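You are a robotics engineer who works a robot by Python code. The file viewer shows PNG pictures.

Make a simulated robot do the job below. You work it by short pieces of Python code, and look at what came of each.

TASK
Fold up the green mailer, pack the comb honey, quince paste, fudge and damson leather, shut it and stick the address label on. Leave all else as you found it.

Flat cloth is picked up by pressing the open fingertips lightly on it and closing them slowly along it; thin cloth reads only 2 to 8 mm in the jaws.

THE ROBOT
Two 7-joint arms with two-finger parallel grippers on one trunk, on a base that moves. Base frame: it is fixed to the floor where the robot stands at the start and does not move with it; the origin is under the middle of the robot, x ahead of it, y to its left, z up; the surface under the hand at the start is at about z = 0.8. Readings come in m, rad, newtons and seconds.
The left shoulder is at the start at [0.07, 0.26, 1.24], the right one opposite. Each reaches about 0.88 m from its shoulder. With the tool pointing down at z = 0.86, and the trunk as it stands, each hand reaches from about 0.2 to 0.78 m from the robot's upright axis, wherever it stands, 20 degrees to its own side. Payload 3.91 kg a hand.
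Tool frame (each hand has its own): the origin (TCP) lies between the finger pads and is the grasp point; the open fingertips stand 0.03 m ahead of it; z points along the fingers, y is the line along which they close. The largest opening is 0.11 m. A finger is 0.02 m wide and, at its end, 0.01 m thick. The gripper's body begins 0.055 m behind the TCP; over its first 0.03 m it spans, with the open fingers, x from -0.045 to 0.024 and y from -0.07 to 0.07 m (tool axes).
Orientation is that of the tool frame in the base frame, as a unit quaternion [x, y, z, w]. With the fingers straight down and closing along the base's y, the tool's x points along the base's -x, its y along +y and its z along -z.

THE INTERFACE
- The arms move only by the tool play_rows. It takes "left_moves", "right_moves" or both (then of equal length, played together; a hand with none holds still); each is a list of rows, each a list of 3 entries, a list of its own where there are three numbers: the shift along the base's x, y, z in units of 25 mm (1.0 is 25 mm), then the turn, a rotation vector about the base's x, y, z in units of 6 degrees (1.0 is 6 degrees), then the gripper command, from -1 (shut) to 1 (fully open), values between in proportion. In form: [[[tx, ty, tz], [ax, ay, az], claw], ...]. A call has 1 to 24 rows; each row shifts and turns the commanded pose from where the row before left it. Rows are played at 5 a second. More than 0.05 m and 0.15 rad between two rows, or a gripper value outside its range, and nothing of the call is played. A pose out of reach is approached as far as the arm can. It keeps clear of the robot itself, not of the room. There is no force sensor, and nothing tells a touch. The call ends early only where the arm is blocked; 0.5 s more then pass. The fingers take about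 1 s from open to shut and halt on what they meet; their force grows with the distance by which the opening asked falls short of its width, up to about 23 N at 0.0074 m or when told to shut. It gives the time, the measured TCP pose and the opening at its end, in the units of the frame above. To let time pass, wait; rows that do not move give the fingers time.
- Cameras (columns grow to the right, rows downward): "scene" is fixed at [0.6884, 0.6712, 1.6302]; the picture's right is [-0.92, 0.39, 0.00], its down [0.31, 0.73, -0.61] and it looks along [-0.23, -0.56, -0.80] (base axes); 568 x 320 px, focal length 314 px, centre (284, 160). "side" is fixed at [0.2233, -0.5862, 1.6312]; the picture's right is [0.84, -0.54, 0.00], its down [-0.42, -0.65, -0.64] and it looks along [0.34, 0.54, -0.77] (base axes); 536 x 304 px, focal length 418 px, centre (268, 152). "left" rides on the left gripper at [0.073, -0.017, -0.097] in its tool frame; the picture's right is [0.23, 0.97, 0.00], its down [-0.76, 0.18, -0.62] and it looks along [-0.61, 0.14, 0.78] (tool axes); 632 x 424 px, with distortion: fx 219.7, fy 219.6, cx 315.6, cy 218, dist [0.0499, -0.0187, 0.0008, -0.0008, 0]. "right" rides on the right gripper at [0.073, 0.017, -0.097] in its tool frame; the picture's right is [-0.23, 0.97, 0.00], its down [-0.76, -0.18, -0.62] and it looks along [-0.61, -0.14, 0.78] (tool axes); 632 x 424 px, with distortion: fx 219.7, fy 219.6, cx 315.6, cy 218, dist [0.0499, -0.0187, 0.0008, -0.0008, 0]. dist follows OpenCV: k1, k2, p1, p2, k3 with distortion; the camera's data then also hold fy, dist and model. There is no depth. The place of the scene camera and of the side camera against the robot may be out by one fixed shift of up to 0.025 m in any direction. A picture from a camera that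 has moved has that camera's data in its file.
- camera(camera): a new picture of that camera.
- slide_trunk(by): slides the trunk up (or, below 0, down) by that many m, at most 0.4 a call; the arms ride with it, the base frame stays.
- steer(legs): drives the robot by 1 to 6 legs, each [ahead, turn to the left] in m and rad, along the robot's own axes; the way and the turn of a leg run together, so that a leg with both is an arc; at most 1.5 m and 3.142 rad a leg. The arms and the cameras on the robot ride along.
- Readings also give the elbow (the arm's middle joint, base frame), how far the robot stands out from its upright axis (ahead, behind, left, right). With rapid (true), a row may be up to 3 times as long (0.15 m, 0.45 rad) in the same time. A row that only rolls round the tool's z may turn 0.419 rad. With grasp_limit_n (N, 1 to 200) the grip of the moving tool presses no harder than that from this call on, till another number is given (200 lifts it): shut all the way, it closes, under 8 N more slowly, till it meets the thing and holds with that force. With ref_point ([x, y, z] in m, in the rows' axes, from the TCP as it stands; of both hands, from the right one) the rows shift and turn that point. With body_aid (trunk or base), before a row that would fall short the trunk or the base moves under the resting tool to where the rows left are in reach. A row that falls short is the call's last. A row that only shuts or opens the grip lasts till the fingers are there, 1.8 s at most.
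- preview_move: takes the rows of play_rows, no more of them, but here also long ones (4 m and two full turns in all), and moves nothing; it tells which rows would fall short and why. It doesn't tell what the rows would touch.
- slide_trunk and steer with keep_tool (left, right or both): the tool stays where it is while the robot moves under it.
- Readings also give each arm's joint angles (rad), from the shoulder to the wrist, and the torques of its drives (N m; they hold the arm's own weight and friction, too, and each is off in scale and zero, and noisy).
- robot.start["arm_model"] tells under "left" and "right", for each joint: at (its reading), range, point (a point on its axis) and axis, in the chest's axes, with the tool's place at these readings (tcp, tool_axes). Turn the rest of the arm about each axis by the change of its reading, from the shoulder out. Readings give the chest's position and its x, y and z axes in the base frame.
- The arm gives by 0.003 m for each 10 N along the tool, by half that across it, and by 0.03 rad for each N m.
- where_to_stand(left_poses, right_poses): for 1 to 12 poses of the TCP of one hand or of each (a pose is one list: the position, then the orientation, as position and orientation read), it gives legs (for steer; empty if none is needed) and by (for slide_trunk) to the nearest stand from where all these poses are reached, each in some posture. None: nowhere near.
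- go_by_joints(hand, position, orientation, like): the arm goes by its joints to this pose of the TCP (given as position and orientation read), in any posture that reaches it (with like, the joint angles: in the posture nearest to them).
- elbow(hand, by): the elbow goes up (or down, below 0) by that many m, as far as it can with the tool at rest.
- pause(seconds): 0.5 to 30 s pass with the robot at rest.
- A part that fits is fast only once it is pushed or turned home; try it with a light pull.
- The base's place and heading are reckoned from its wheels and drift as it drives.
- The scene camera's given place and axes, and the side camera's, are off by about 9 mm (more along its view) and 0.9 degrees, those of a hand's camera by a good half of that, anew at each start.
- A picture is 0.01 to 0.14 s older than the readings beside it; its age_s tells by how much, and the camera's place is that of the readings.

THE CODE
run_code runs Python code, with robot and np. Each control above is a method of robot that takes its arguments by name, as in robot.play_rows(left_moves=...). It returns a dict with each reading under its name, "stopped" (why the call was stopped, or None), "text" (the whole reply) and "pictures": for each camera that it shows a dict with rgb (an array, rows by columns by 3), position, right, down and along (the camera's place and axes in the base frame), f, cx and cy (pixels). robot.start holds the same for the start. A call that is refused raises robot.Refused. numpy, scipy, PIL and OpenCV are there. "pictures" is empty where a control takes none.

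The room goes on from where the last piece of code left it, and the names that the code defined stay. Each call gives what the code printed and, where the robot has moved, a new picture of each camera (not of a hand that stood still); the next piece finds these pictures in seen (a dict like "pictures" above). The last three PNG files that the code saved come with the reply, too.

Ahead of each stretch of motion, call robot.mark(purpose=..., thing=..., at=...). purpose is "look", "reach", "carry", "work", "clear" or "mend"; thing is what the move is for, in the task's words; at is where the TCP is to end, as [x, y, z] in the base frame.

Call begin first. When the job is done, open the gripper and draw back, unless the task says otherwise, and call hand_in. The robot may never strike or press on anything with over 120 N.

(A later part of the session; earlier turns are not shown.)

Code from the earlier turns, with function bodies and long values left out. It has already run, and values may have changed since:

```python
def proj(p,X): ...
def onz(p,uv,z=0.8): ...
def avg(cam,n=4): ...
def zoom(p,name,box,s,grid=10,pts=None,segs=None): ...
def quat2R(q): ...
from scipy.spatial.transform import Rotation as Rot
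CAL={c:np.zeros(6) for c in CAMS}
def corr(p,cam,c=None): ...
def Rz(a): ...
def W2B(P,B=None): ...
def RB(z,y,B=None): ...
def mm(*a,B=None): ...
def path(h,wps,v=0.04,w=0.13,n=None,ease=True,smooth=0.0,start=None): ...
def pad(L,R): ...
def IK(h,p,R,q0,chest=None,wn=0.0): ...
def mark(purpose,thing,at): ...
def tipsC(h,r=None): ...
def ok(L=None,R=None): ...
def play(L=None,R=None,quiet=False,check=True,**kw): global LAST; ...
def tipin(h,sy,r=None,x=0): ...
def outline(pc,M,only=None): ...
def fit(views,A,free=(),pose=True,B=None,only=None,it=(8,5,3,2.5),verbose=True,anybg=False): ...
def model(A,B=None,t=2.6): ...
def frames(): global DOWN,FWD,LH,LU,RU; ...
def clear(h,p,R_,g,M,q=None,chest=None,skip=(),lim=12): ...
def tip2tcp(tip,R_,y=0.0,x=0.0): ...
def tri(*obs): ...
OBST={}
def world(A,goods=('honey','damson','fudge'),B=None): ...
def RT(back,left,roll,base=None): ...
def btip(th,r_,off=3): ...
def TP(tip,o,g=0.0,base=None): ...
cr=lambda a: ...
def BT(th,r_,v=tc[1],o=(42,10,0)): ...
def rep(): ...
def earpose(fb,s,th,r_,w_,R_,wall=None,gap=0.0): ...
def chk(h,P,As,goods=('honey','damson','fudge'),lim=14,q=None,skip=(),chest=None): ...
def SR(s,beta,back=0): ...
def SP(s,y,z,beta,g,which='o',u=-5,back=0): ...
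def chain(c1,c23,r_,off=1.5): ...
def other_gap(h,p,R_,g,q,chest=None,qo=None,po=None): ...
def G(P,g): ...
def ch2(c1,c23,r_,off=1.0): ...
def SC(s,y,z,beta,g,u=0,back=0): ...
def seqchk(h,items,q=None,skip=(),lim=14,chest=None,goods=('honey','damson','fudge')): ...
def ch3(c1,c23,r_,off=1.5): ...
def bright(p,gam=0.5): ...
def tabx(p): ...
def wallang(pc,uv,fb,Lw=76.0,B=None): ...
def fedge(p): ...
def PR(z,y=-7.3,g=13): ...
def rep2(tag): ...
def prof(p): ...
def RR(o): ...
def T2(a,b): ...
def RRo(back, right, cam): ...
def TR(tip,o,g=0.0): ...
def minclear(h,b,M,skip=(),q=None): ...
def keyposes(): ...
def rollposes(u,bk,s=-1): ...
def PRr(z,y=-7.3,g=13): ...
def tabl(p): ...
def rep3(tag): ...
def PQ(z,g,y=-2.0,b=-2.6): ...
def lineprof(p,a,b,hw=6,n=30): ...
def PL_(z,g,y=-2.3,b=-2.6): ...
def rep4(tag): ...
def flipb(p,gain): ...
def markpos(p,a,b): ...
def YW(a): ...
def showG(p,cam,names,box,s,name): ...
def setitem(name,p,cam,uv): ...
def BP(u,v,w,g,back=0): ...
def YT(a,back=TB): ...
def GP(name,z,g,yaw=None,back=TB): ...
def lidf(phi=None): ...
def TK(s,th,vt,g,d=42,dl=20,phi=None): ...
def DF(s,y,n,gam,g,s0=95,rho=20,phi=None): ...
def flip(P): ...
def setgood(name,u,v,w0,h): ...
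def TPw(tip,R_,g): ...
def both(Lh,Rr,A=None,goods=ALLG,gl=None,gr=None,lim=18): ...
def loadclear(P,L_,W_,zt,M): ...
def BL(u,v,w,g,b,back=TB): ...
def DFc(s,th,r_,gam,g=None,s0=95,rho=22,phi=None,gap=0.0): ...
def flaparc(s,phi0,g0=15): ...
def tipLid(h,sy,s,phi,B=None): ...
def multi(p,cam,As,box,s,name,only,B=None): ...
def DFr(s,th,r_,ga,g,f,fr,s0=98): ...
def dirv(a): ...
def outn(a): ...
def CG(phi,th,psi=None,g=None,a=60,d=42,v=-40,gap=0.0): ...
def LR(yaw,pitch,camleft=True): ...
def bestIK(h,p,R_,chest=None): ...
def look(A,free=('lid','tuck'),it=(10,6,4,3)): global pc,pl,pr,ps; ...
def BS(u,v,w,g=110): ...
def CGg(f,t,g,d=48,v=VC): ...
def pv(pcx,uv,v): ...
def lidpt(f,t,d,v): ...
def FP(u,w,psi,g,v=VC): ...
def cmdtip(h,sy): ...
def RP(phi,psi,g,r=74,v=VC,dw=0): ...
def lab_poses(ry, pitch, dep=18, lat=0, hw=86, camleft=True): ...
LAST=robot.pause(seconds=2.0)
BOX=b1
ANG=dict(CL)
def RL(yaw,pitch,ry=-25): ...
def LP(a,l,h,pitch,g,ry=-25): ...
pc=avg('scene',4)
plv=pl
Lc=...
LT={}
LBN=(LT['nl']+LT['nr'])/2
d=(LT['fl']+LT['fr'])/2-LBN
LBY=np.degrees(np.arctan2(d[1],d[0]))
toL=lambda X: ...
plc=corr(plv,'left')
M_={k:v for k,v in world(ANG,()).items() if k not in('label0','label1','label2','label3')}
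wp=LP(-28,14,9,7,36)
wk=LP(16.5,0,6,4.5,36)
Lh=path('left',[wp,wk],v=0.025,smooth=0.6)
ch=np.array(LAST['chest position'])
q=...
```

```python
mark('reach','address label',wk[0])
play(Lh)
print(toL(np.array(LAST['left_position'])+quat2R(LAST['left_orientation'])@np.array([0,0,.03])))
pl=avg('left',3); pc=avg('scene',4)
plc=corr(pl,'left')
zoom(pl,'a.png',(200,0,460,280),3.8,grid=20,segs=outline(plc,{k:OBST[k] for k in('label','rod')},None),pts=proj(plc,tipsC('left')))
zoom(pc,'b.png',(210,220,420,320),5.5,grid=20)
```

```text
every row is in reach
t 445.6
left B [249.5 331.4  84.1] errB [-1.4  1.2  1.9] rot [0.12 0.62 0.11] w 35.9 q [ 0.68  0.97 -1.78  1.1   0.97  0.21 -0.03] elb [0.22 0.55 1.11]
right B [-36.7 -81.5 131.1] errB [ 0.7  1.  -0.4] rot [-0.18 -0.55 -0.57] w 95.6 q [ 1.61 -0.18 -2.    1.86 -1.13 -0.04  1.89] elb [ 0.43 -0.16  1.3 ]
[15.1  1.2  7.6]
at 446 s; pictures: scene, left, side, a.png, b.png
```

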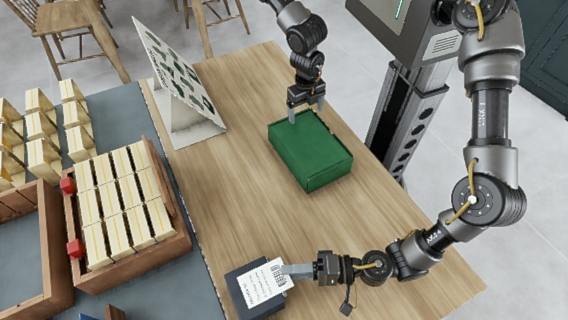

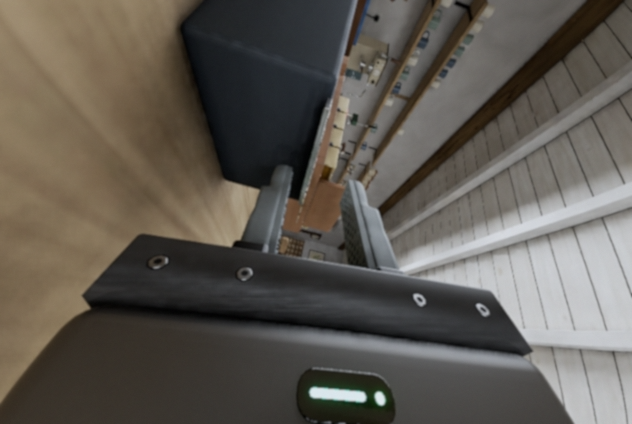

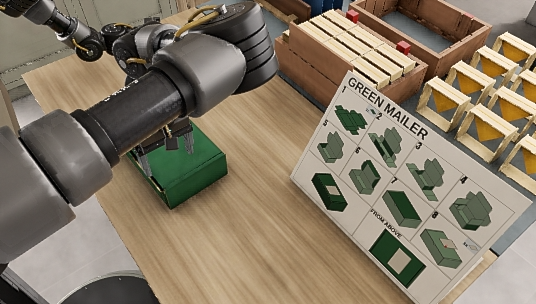

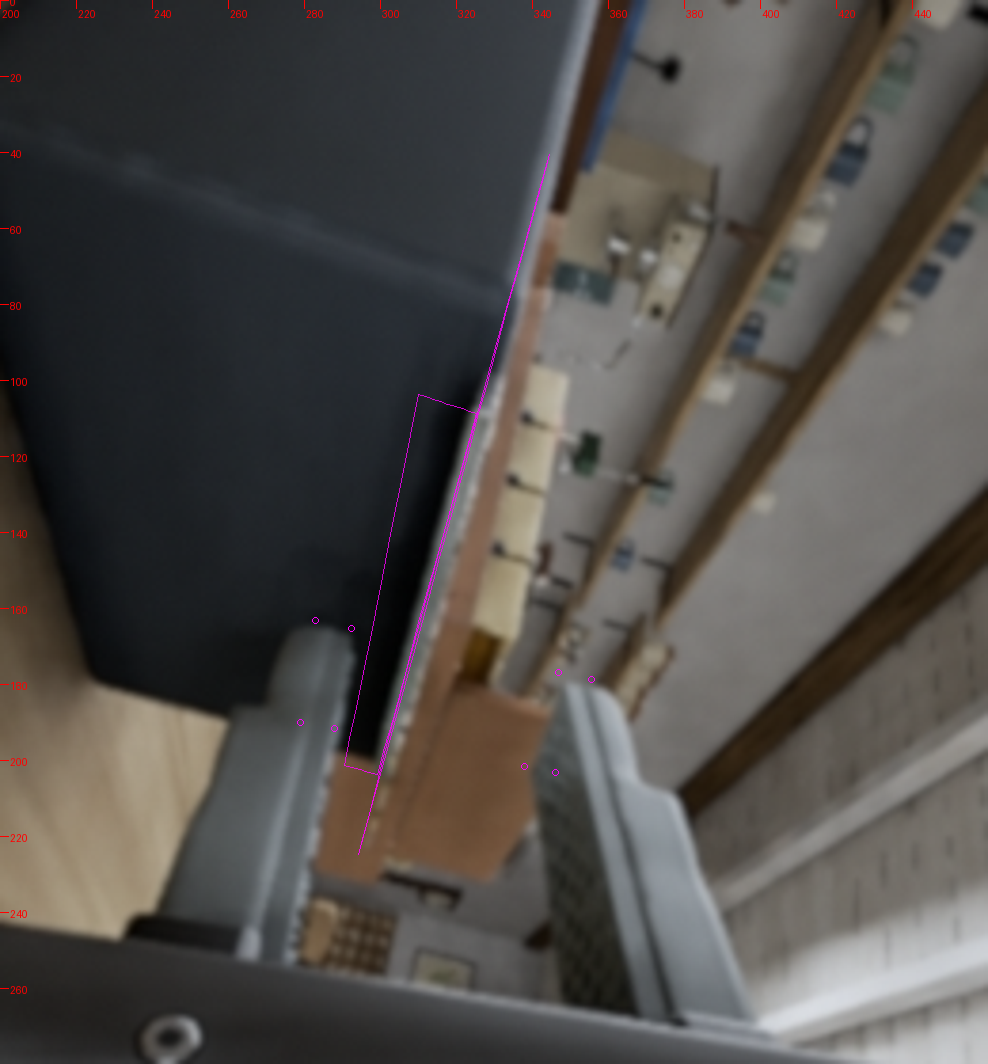

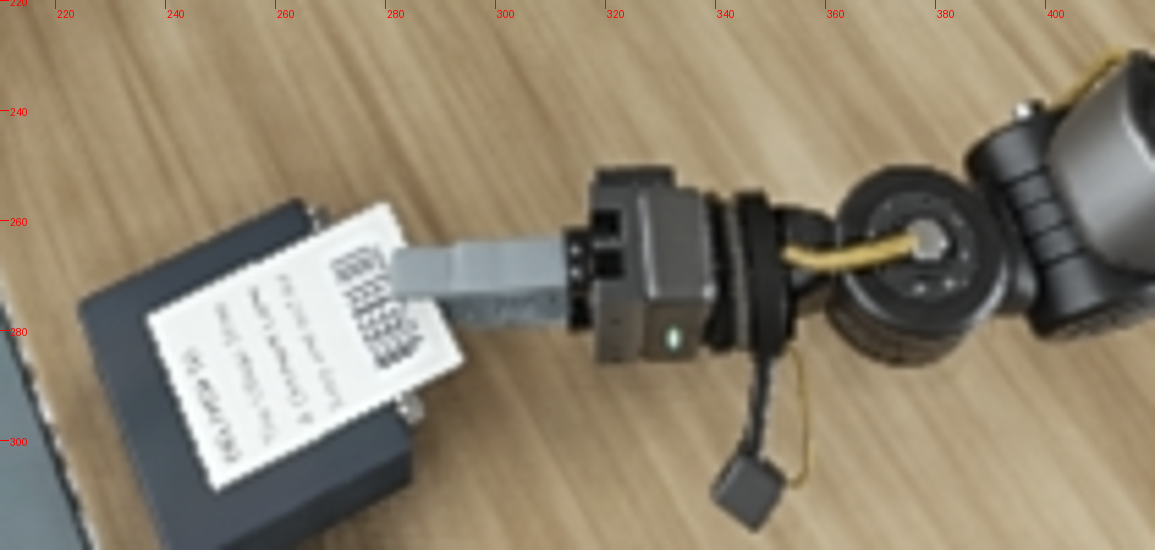

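```python
wk2=LP(19.5,-1,5,4.5,18); wk3=LP(19.5,-1,5,4.5,0)
mark('reach','address label',wk3[0])
play([wk2,wk3,wk3,wk3])
print(toL(np.array(LAST['left_position'])+quat2R(LAST['left_orientation'])@np.array([0,0,.03])))
pl=avg('left',3); pc=avg('scene',4)
plc=corr(pl,'left')
zoom(pl,'a.png',(200,0,460,280),3.8,grid=20,pts=proj(plc,tipsC('left')))
zoom(pc,'b.png',(210,220,420,320),5.5,grid=20)
```

```text
every row is in reach
t 446.7
left B [251.9 328.8  82.9] errB [-1.9 -0.2  1.7] rot [0.12 0.62 0.11] w 0.1 q [ 0.68  0.96 -1.77  1.09  0.96  0.21 -0.03] elb [0.22 0.55 1.11]
right B [-36.7 -81.7 131. ] errB [ 0.7  0.8 -0.5] rot [-0.18 -0.55 -0.57] w 95.6 q [ 1.61 -0.18 -2.    1.86 -1.13 -0.04  1.89] elb [ 0.43 -0.16  1.3 ]
[17.6 -1.3  6.4]
at 447 s; pictures: scene, left, side, a.png, b.png
```

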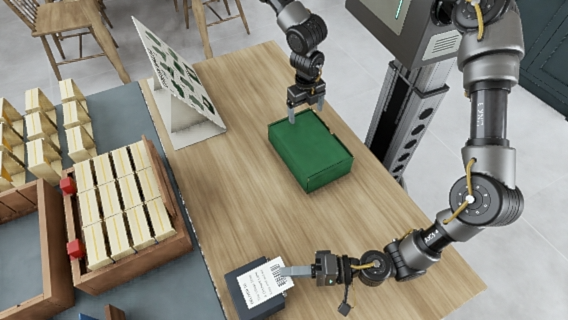

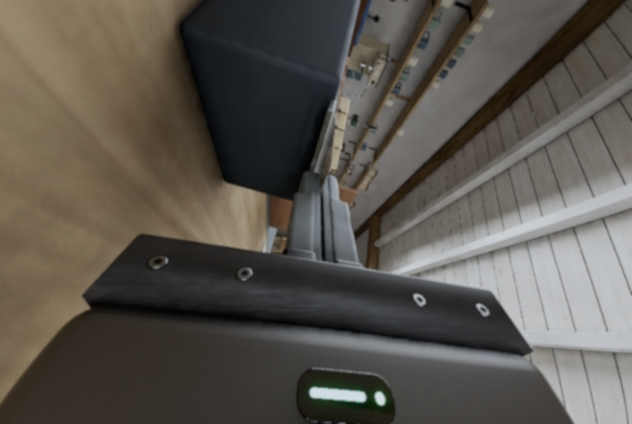

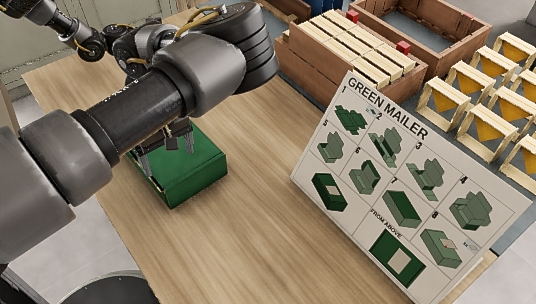

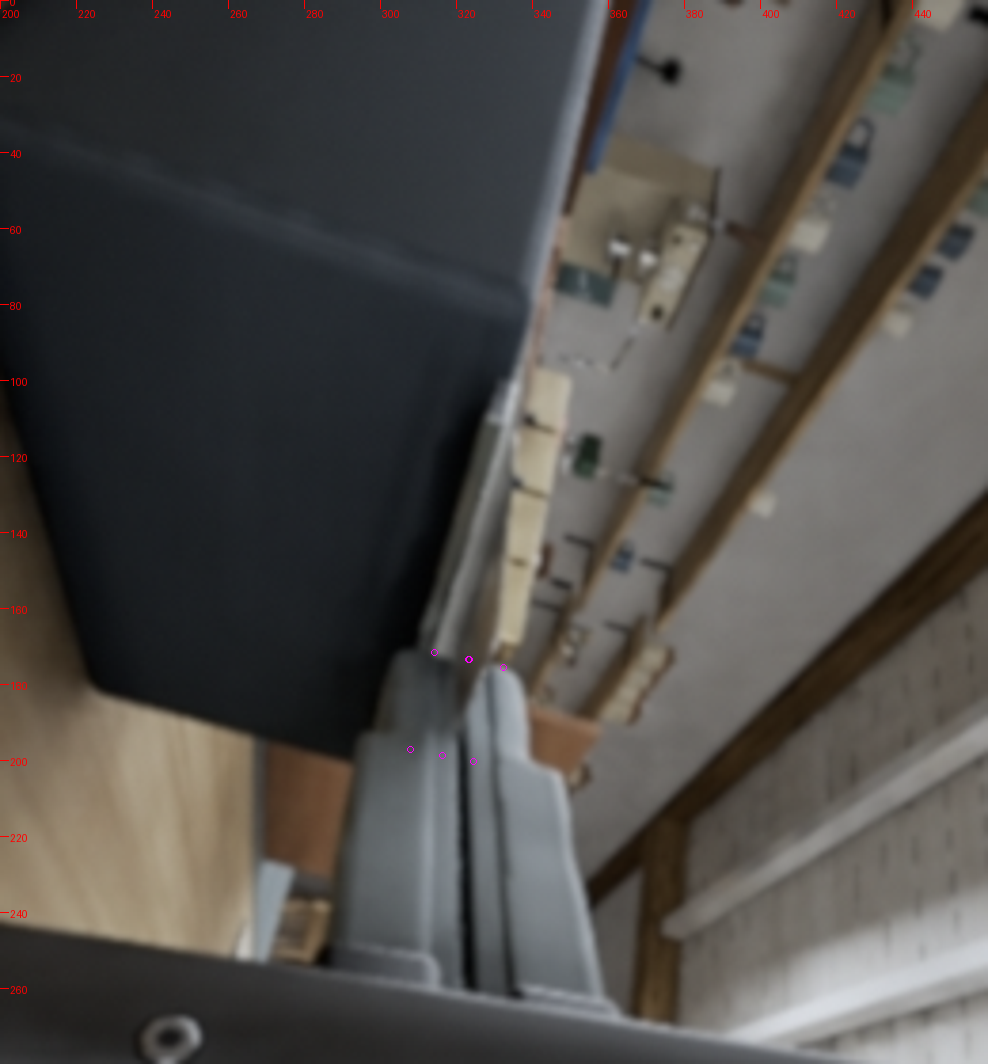

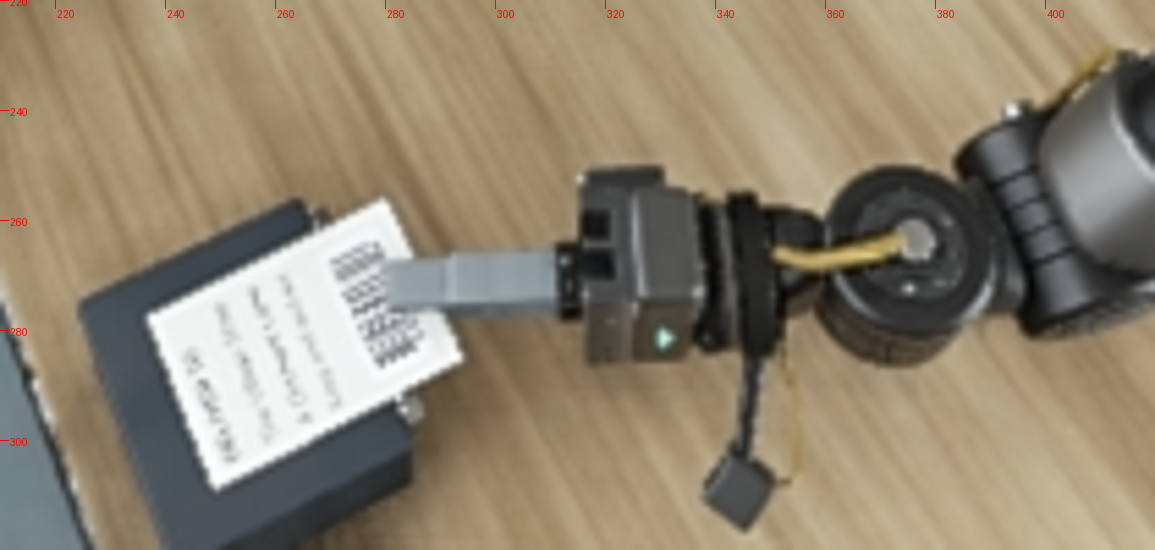

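```python
wl=LP(12,-1,45,6,0)
mark('carry','address label',wl[0])
play(path('left',[wl],n=5))
print(toL(np.array(LAST['left_position'])+quat2R(LAST['left_orientation'])@np.array([0,0,.03])))
pl=avg('left',3); pc=avg('scene',4)
plc=corr(pl,'left')
zoom(pl,'a.png',(200,0,460,280),3.8,grid=20,pts=proj(plc,tipsC('left')))
zoom(pc,'b.png',(210,220,420,320),5.5,grid=20)
```

```text
every row is in reach
t 448.1
left B [245.3 329.7 122.9] errB [-1.1  0.3  1. ] rot [0.22 0.58 0.48] w 0.1 q [ 0.8   1.09 -1.84  1.32  0.89  0.13 -0.09] elb [0.21 0.58 1.15]
right B [-36.7 -81.6 131. ] errB [ 0.7  0.9 -0.5] rot [-0.18 -0.55 -0.57] w 95.6 q [ 1.61 -0.18 -2.    1.86 -1.13 -0.04  1.89] elb [ 0.43 -0.16  1.3 ]
[10.9 -0.6 45.7]
at 448 s; pictures: scene, left, side, a.png, b.png
```

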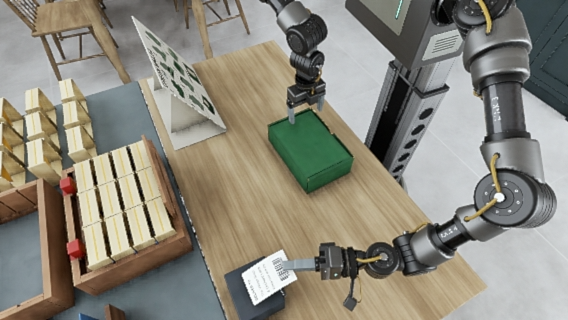

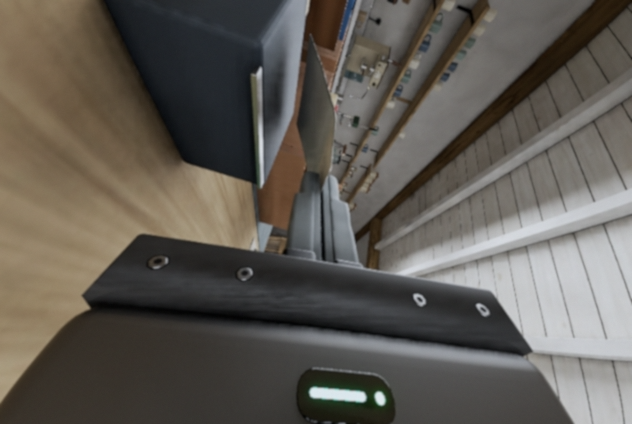

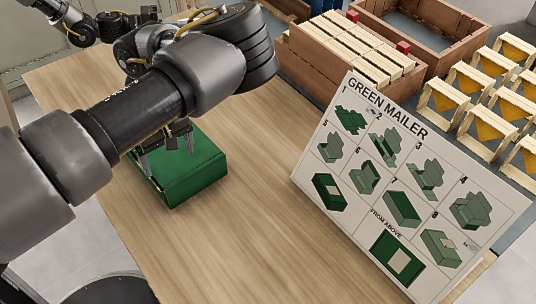

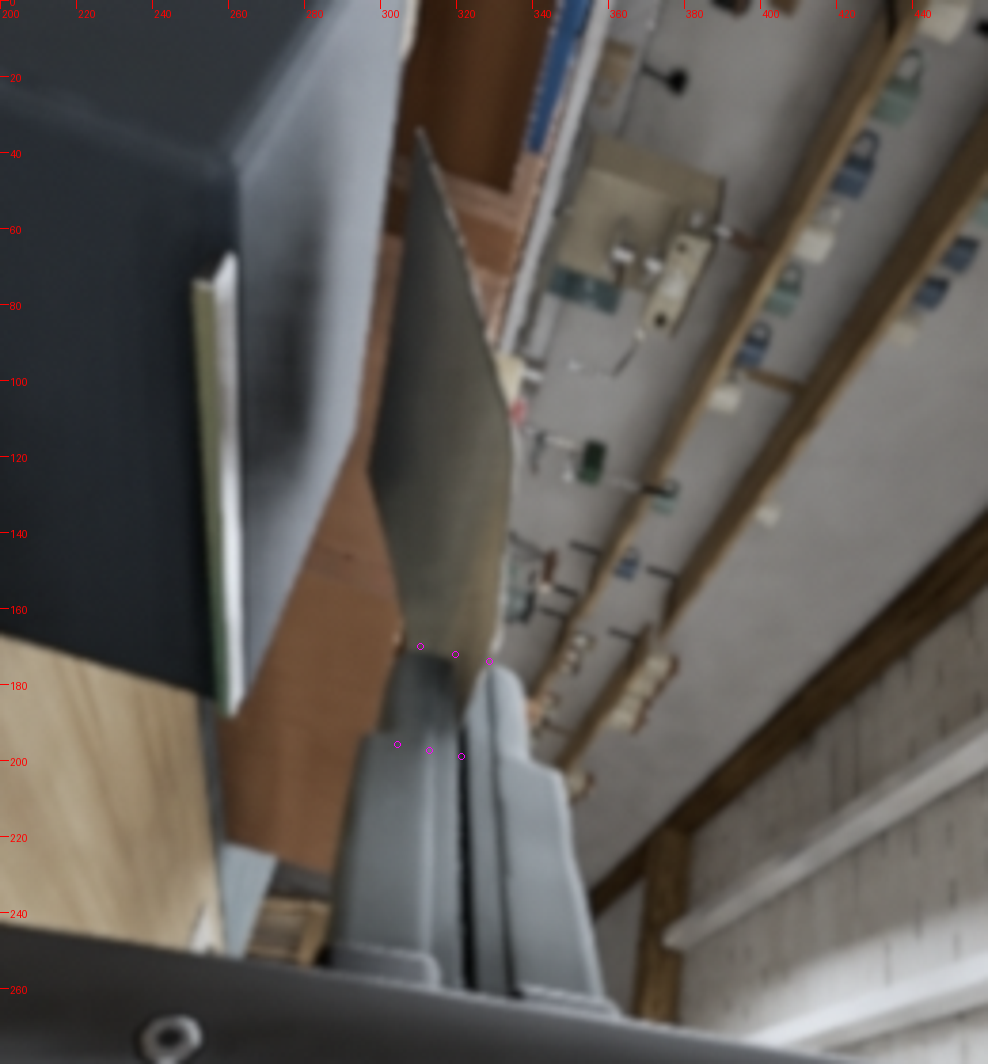

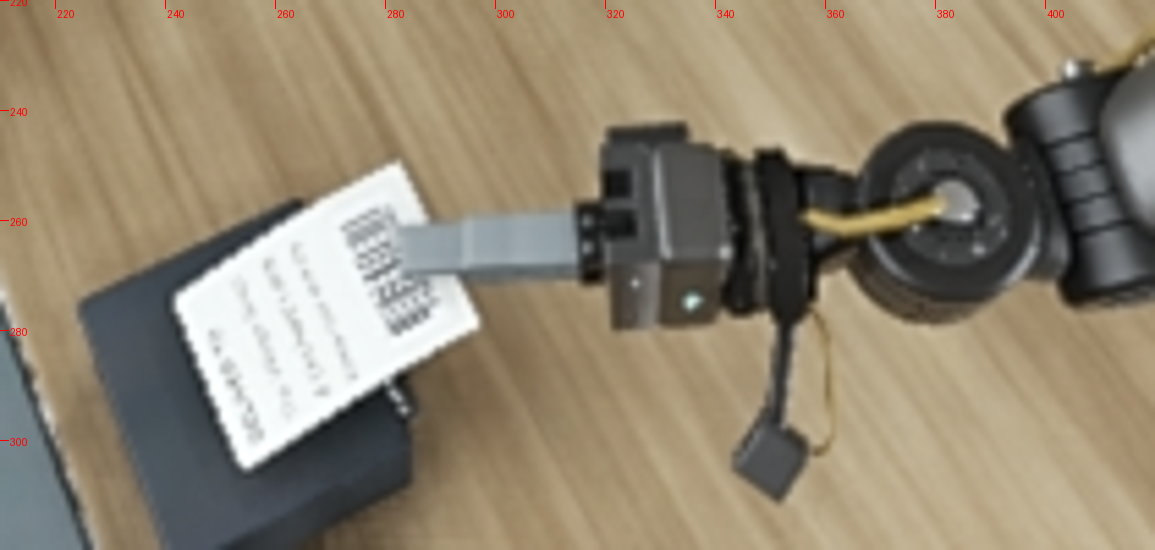

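```python
Pm=np.array(LAST['left_position']); Rm=Rot.from_quat(LAST['left_orientation'])
HT={}
for k,(a,b) in {'fl':((310.3,33.5),(254.7,305.6)),'fr':((297,124.5),(241.0,274.0))}.items():
    X,e=tri(('left',pl,a),('scene',pc,b)); HT[k]=Rm.inv().apply(X-Pm); print(k,toL(X),round(e,1))
pcc=corr(pc,'scene')
for k,uv in {'nr':(282.4,248.9),'nl':(297.3,279.0)}.items():
    X=onz(pcc,uv,LBN[2]+0.0475); HT[k]=Rm.inv().apply(X-Pm); print(k,toL(X))
def LQ(u,v,w,pitch,g=0,yaw=0,ry=-25):
    R_=RL(np.degrees(BOX['a'])+yaw,pitch,ry); return (tip2tcp(mm(u,v,w),R_),R_,g/1000)
def labB(P_): return {k:(W2B(P_[0]+P_[1].apply(x))*1000).round(1) for k,x in HT.items()}
print(labB(LQ(-40,-20,100,6)))
print(LAST['stands out'],LAST['chest position'])
```

```text
fl [101.2  39.4  13.2] 0.1
fr [103.4 -38.5  13.2] 0.1
nr [ -5.7 -38.6  47.5]
nl [-5.4 38.2 47.5]
{'fl': array([51. , 19.1, 68.4]), 'fr': array([ 52.5, -58.8,  68.6]), 'nr': array([-57. , -57.9, 101.7]), 'nl': array([-56.1,  18.9, 101.5])}
[0.613, 0.284, 0.652, 0.326] [-0.0006, 0.0004, 1.2978]
at 448 s; pictures: none, as the robot has not moved
```

```python
def RQ(u,v,w,g=0,psi=90,lean=0):
    c=dirv(psi-90); z=-dirv(psi)
    R_=RB((z[0],0,z[1]),(-c[0],0,-c[1]))
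    R_=Rot.from_rotvec(Rz(BOX['a'])@np.array([np.radians(lean),0,0]))*R_
    return (tip2tcp(mm(u,v,w),R_),R_,g/1000)
ch=np.array(LAST['chest position']); qr=LAST['right_joint angles']
for u,v,g in ((45,-95,0),(45,-19,0),(0,-19,100),(0,9,0),(0,-47,0)):
    P_=RQ(u,v,78,g); q,e,m,el=IK('right',P_[0],P_[1],qr,ch); print(u,v,q.round(2),round(m,2),round(e*1000,1),el.round(2))
print(robot.start['arm_model']['right']['range'])
M_={k:v for k,v in world(ANG,()).items() if not k.startswith('label')}
Rl=RL((LBY+np.degrees(BOX['a']))/2,6)
c1=(tip2tcp(np.array([0.555,0.425,0.955]),Rl),Rl,0.0)
c2=LQ(-22,60,168,6); c3=LQ(-34,-20,135,6)
Lh=path('left',[c1,c2,c3],v=0.032,smooth=1.5)
rw=RQ(42,-95,122,0)
Rr=path('right',[rw],n=6)
Lh,Rr=pad(Lh,Rr)
ql=LAST['left_joint angles']
for i,(a,b) in enumerate(zip(Lh,Rr)):
    ql,e1,m1,el=IK('left',a[0],a[1],ql,ch,wn=0.001); qr,e2,m2,_=IK('right',b[0],b[1],qr,ch)
    lb=labB(a)
    print(i,ql.round(2),round(m1,2),el.round(2),'gap',other_gap('left',*a,ql,ch,qr,b),clear('left',*a,M_,ql,ch,lim=25)[:3],clear('right',*b,M_,qr,ch,lim=15)[:2],lb['fr'])
ok(Lh,Rr)
print('--- down'); ok(Lh+path('left',[LQ(-40,-20,97,6)],start=Lh[-1]),Rr+path('right',[RQ(45,-19,100),RQ(45,-19,78)],start=Rr[-1]))
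```

```text
45 -95 [ 1.57 -0.15 -2.05  1.59 -1.1  -0.01  1.6 ] 0.26 0.1 [ 0.44 -0.18  1.28]
45 -19 [ 1.49 -0.32 -1.96  1.34 -1.2   0.01  1.55] 0.08 0.2 [ 0.42 -0.11  1.26]
0 -19 [ 1.49 -0.32 -1.95  1.52 -1.21 -0.06  1.71] 0.08 0.2 [ 0.42 -0.11  1.26]
0 9 [ 1.46 -0.38 -1.92  1.41 -1.25 -0.06  1.68] 0.02 0.3 [ 0.41 -0.09  1.25]
0 -47 [ 1.53 -0.25 -1.99  1.62 -1.16 -0.06  1.74] 0.15 0.1 [ 0.43 -0.14  1.27]
[[-1.15192, 2.96706], [-0.40143, 2.56563], [-2.56563, 2.56563], [0.03491, 2.51327], [-1.46608, 1.46608], [-2.00713, 2.00713], [-3.00197, 3.00197]]
0 [ 0.71  1.12 -1.7   1.4   0.84  0.14 -0.17] 0.63 [0.19 0.59 1.15] gap 294 [] [] [351.3 264.6  94.7]
1 [ 0.63  1.18 -1.61  1.57  0.81  0.08 -0.28] 0.65 [0.17 0.6  1.16] gap 306 [] [] [328.8 251.7 108.1]
2 [ 0.55  1.21 -1.54  1.7   0.81  0.02 -0.37] 0.65 [0.16 0.6  1.16] gap 316 [] [] [306.5 236.7 117.6]
3 [ 0.46  1.22 -1.47  1.82  0.82 -0.03 -0.46] 0.64 [0.14 0.61 1.16] gap 310 [] [] [284.1 218.7 123.6]
4 [ 0.36  1.22 -1.39  1.91  0.84 -0.07 -0.56] 0.6 [0.13 0.6  1.15] gap 288 [] [] [261.8 198.8 126. ]
5 [ 0.26  1.19 -1.31  2.    0.85 -0.1  -0.67] 0.52 [0.12 0.6  1.14] gap 268 [] [] [239.7 178.3 127.2]
6 [ 0.14  1.16 -1.22  2.08  0.86 -0.13 -0.78] 0.44 [0.1  0.59 1.12] gap 247 [] [] [217.6 157.7 128.4]
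7 [ 0.03  1.11 -1.13  2.15  0.85 -0.15 -0.9 ] 0.36 [0.09 0.59 1.1 ] gap 226 [] [] [195.4 137.2 129.7]
8 [-0.08  1.04 -1.05  2.21  0.84 -0.16 -1.02] 0.3 [0.07 0.57 1.08] gap 205 [] [] [173.3 116.6 130.9]
9 [-0.18  0.96 -0.98  2.27  0.82 -0.17 -1.14] 0.24 [0.04 0.56 1.06] gap 184 [] [] [151.2  96.  132.1]
10 [-0.28  0.87 -0.91  2.32  0.79 -0.17 -1.26] 0.2 [0.02 0.53 1.04] gap 163 [] [] [129.   75.5 133.4]
11 [-0.37  0.77 -0.86  2.35  0.74 -0.17 -1.38] 0.16 [-0.02  0.51  1.02] gap 144 [] [] [106.9  54.9 134.6]
12 [-0.44  0.67 -0.82  2.37  0.69 -0.16 -1.48] 0.15 [-0.04  0.48  1.01] gap 127 [] [] [ 88.   33.1 133.5]
13 [-0.47  0.58 -0.83  2.36  0.67 -0.14 -1.57] 0.16 [-0.06  0.45  0.99] gap 112 [] [] [ 74.    9.2 128.9]
14 [-0.46  0.5  -0.88  2.32  0.67 -0.12 -1.63] 0.19 [-0.06  0.42  0.98] gap 98 [(23, 'body', 'front')] [] [ 65.1 -16.9 120.7]
15 [-0.43  0.43 -0.94  2.26  0.7  -0.1  -1.68] 0.25 [-0.06  0.4   0.97] gap 90 [(20, 'body', 'front')] [] [ 60.6 -44.8 109.4]
16 [-0.41  0.4  -0.98  2.23  0.72 -0.09 -1.69] 0.28 [-0.06  0.39  0.96] gap 86 [(20, 'body', 'front')] [] [ 58.5 -58.8 103.6]
every row is in reach
--- down
every row is in reach
at 448 s; pictures: scene, side
```

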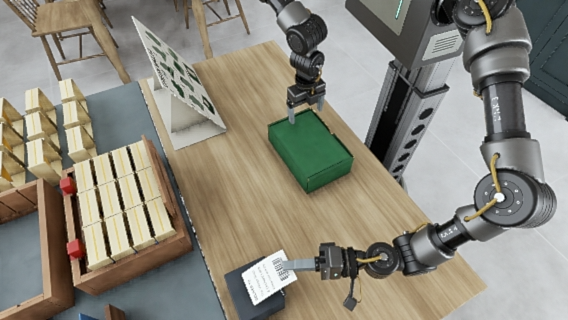

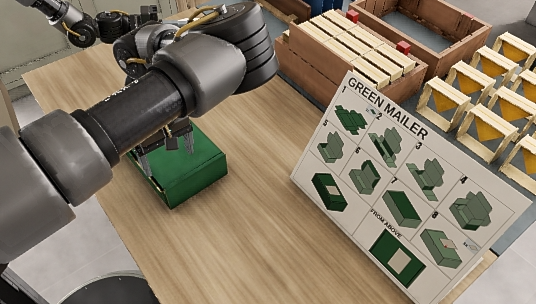

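```python
mark('carry','address label',LQ(-40,-20,97,6)[0])
play(Lh,Rr)
pl=avg('left',3); pr=avg('right',3); pc=avg('scene',4); ps=avg('side',3)
a1,b1=fit([('side',ps),('scene',pc)],ANG,free=[],only=['oR','oL','back'],it=(6,4,3))
Pm=(np.array(LAST['left_position']),Rot.from_quat(LAST['left_orientation']))
lab={'lab':np.array([Pm[0]+Pm[1].apply(HT[k]) for k in('nl','nr','fr','fl')])}
print(labB(Pm))
zoom(pl,'a.png',(160,0,460,280),3.5,grid=20,segs=outline(corr(pl,'left'),{**lab,'lid':model(ANG)['lid']},None))
zoom(pc,'b.png',(250,70,400,210),6.5,grid=20,segs=outline(corr(pc,'scene'),{**lab,'lid':model(ANG)['lid']},None))
zoom(pr,'c.png',(150,0,632,330),2.3,grid=20,segs=outline(corr(pr,'right'),{**lab,'lid':model(ANG)['lid']},None))
```

```text
every row is in reach
t 451.9
left B [-61.   -7.5 140.1] errB [-0.  -0.2  2.3] rot [-0.11  0.78  0.34] w 0.1 q [-0.07  0.5  -1.5   2.24  1.22 -0.14 -1.68] elb [0.05 0.42 0.95]
right B [ 43.6 -95.  150.7] errB [ 1.6 -0.  -1.3] rot [-0.13 -0.72 -0.18] w 0.1 q [ 1.66 -0.13 -2.    1.68 -1.12  0.03  1.68] elb [ 0.44 -0.18  1.32]
n [55, 107] rms 0.51 dx [-0.6  0.6 -0.2] sd [0.3 0.3 0.2] {'front': 85.5, 'back': np.float64(90.1), 'lid': 90, 'tuck': 90, 'efL': 90, 'efR': 90, 'dL': 91, 'dR': 93, 'ebL': 90, 'ebR': 90, 'oL': 90, 'iL': 180, 'oR': 90, 'iR': 180} [0.378  0.1199 0.8   ] 7.14
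{'fl': array([ 56.3,  19.5, 104. ]), 'fr': array([ 58.3, -58.3, 104.3]), 'nr': array([-50.7, -58. , 139. ]), 'nl': array([-50.3,  18.8, 138.6])}
at 452 s; pictures: scene, right, left, side, a.png, b.png, c.png
```

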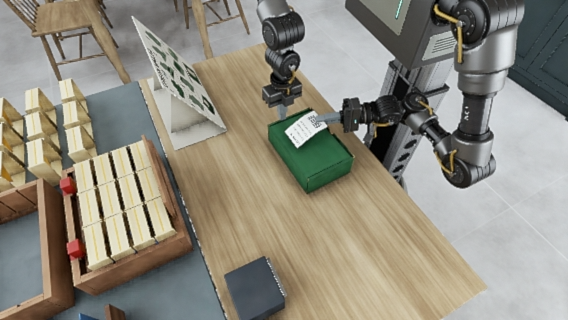

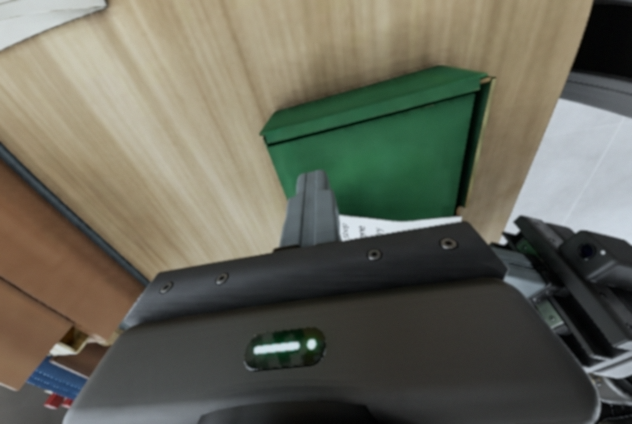

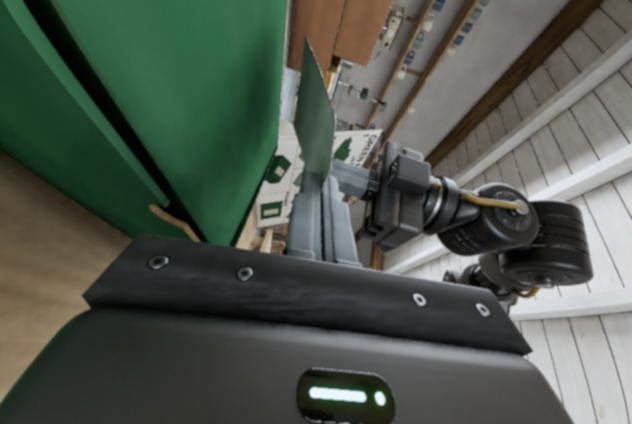

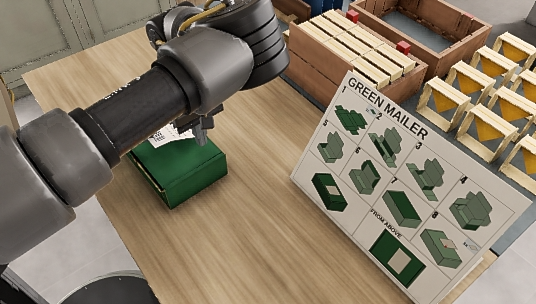

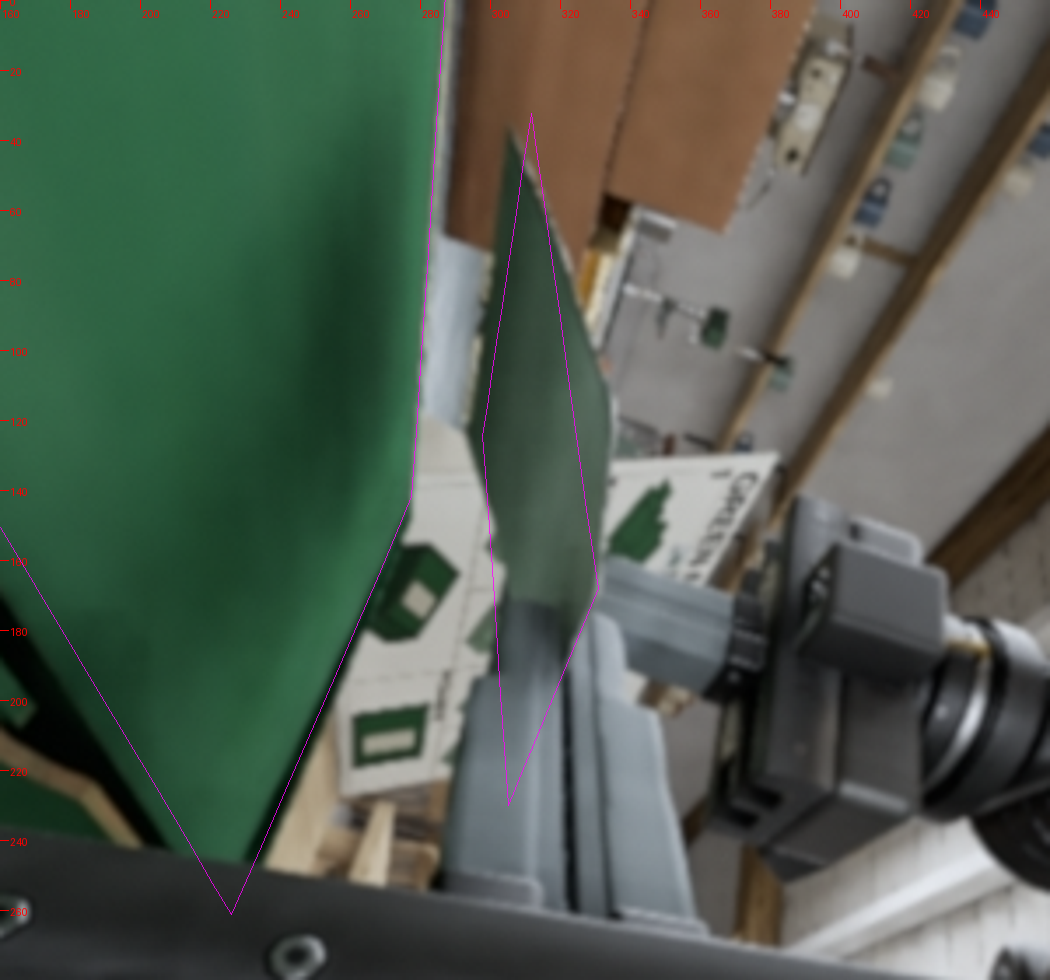

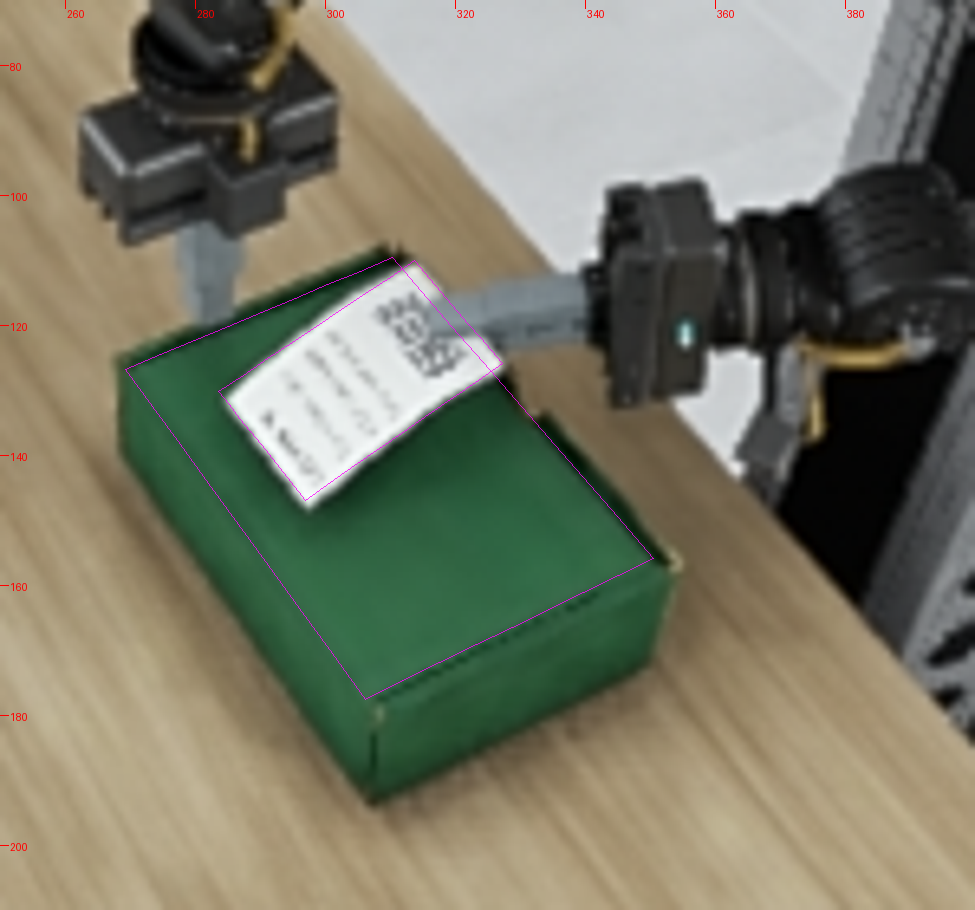

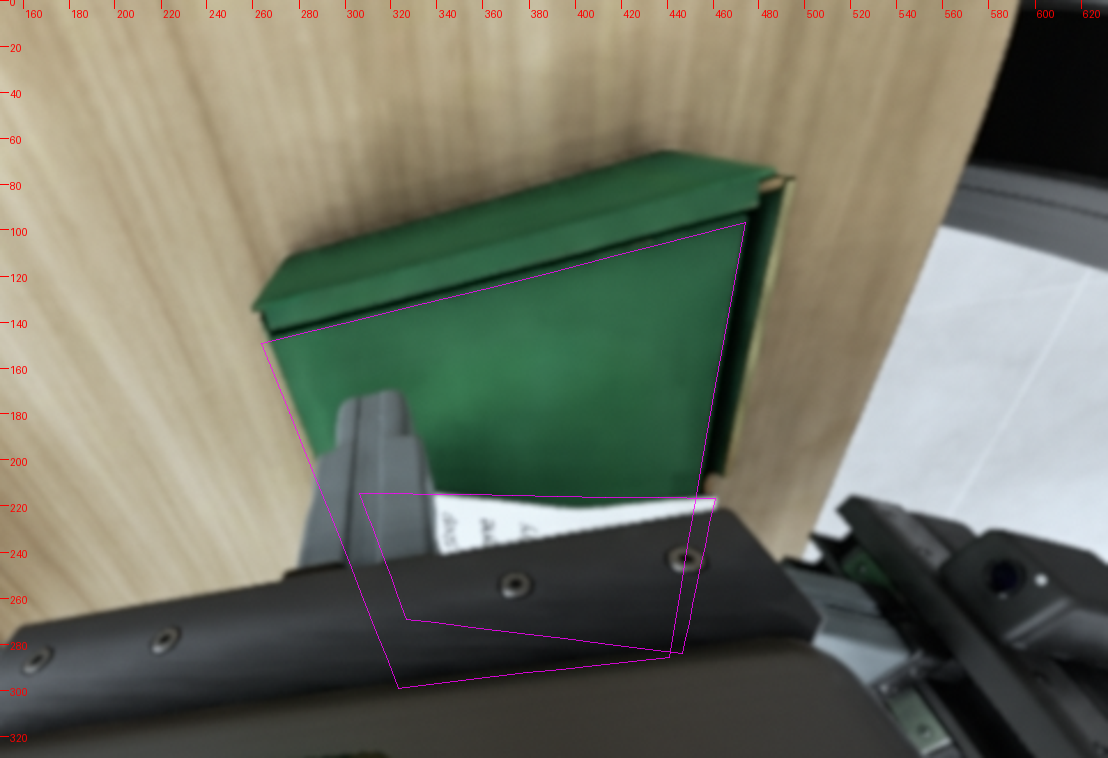

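```python
BOX=b1; frames()
d1=LQ(-33,-19.5,113,5.5); d2=LQ(-39.5,-19.5,96.5,4.5)
Lh=path('left',[d1],n=3,ease=False)+path('left',[d2],n=3,ease=False,start=d1)
r1=RQ(41,-62,120); r2=RQ(40,-19,102)
Rr=path('right',[r1],n=3,ease=False)+path('right',[r2],n=3,ease=False,start=r1)
ql=LAST['left_joint angles']; qr=LAST['right_joint angles']; ch=np.array(LAST['chest position'])
M_={k:v for k,v in world(ANG,()).items() if not k.startswith('label')}
for i,(a,b) in enumerate(zip(Lh,Rr)):
    ql,e1,m1,el=IK('left',a[0],a[1],ql,ch,wn=0.003); qr,e2,m2,_=IK('right',b[0],b[1],qr,ch)
    print(i,round(m1,2),round(m2,2),'gap',other_gap('left',*a,ql,ch,qr,b),clear('left',*a,M_,ql,ch,lim=35)[:5])
mark('carry','address label',d2[0])
play(Lh,Rr)
pl=avg('left',3); pr=avg('right',3); pc=avg('scene',4)
TGT={'tgt':np.array([mm(u,v,80.3) for u,v in((-56,19.5),(-56,-57.5),(59,-57.5),(59,19.5))])}
print(tipin('left',0),tipin('right',0))
zoom(pl,'a.png',(160,0,460,280),3.5,grid=20,segs=outline(corr(pl,'left'),TGT,None))
zoom(pc,'b.png',(250,70,400,210),6.5,grid=20,segs=outline(corr(pc,'scene'),TGT,None))
zoom(pr,'c.png',(150,0,632,330),2.3,grid=20,segs=outline(corr(pr,'right'),TGT,None))
```

```text
0 0.32 0.23 gap 81 [(19, 'body', 'front'), (23, 'cam', 'front'), (25, 'cam', 'efL'), (27, 'body', 'lid'), (27, 'body', 'tuck')]
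1 0.35 0.21 gap 75 [(18, 'cam', 'front'), (18, 'body', 'front'), (19, 'cam', 'efL'), (23, 'cam', 'oL'), (25, 'cam', 'iL')]
2 0.37 0.18 gap 70 [(14, 'cam', 'front'), (15, 'cam', 'efL'), (17, 'body', 'front'), (20, 'cam', 'oL'), (21, 'f-', 'lid')]
3 0.39 0.15 gap 67 [(15, 'cam', 'front'), (15, 'cam', 'efL'), (15, 'f-', 'lid'), (18, 'f-', 'tuck'), (18, 'body', 'front')]
4 0.42 0.12 gap 67 [(10, 'f-', 'lid'), (12, 'f-', 'tuck'), (14, 'f-', 'front'), (17, 'cam', 'front'), (17, 'cam', 'efL')]
5 0.44 0.08 gap 67 [(4, 'f-', 'lid'), (6, 'f-', 'tuck'), (8, 'f-', 'front'), (17, 'f+', 'lid'), (18, 'cam', 'front')]
every row is in reach
t 453.6
left B [-67.5  -7.7 100.3] errB [-0.9 -0.9  1.7] rot [0.17 0.59 0.46] w 0.1 q [-0.07  0.5  -1.51  2.07  1.22 -0.04 -1.54] elb [0.04 0.42 0.95]
right B [ 41.4 -16.8 131.5] errB [ 1.4  2.2 -0.5] rot [-0.29 -0.71 -0.57] w 0.1 q [ 1.6  -0.34 -2.01  1.43 -1.13  0.08  1.67] elb [ 0.42 -0.11  1.3 ]
[-40.35493363 -20.12568949  97.85060364] [ 41.74791059 -16.92541342 101.50270328]
at 454 s; pictures: scene, right, left, side, a.png, b.png, c.png
```

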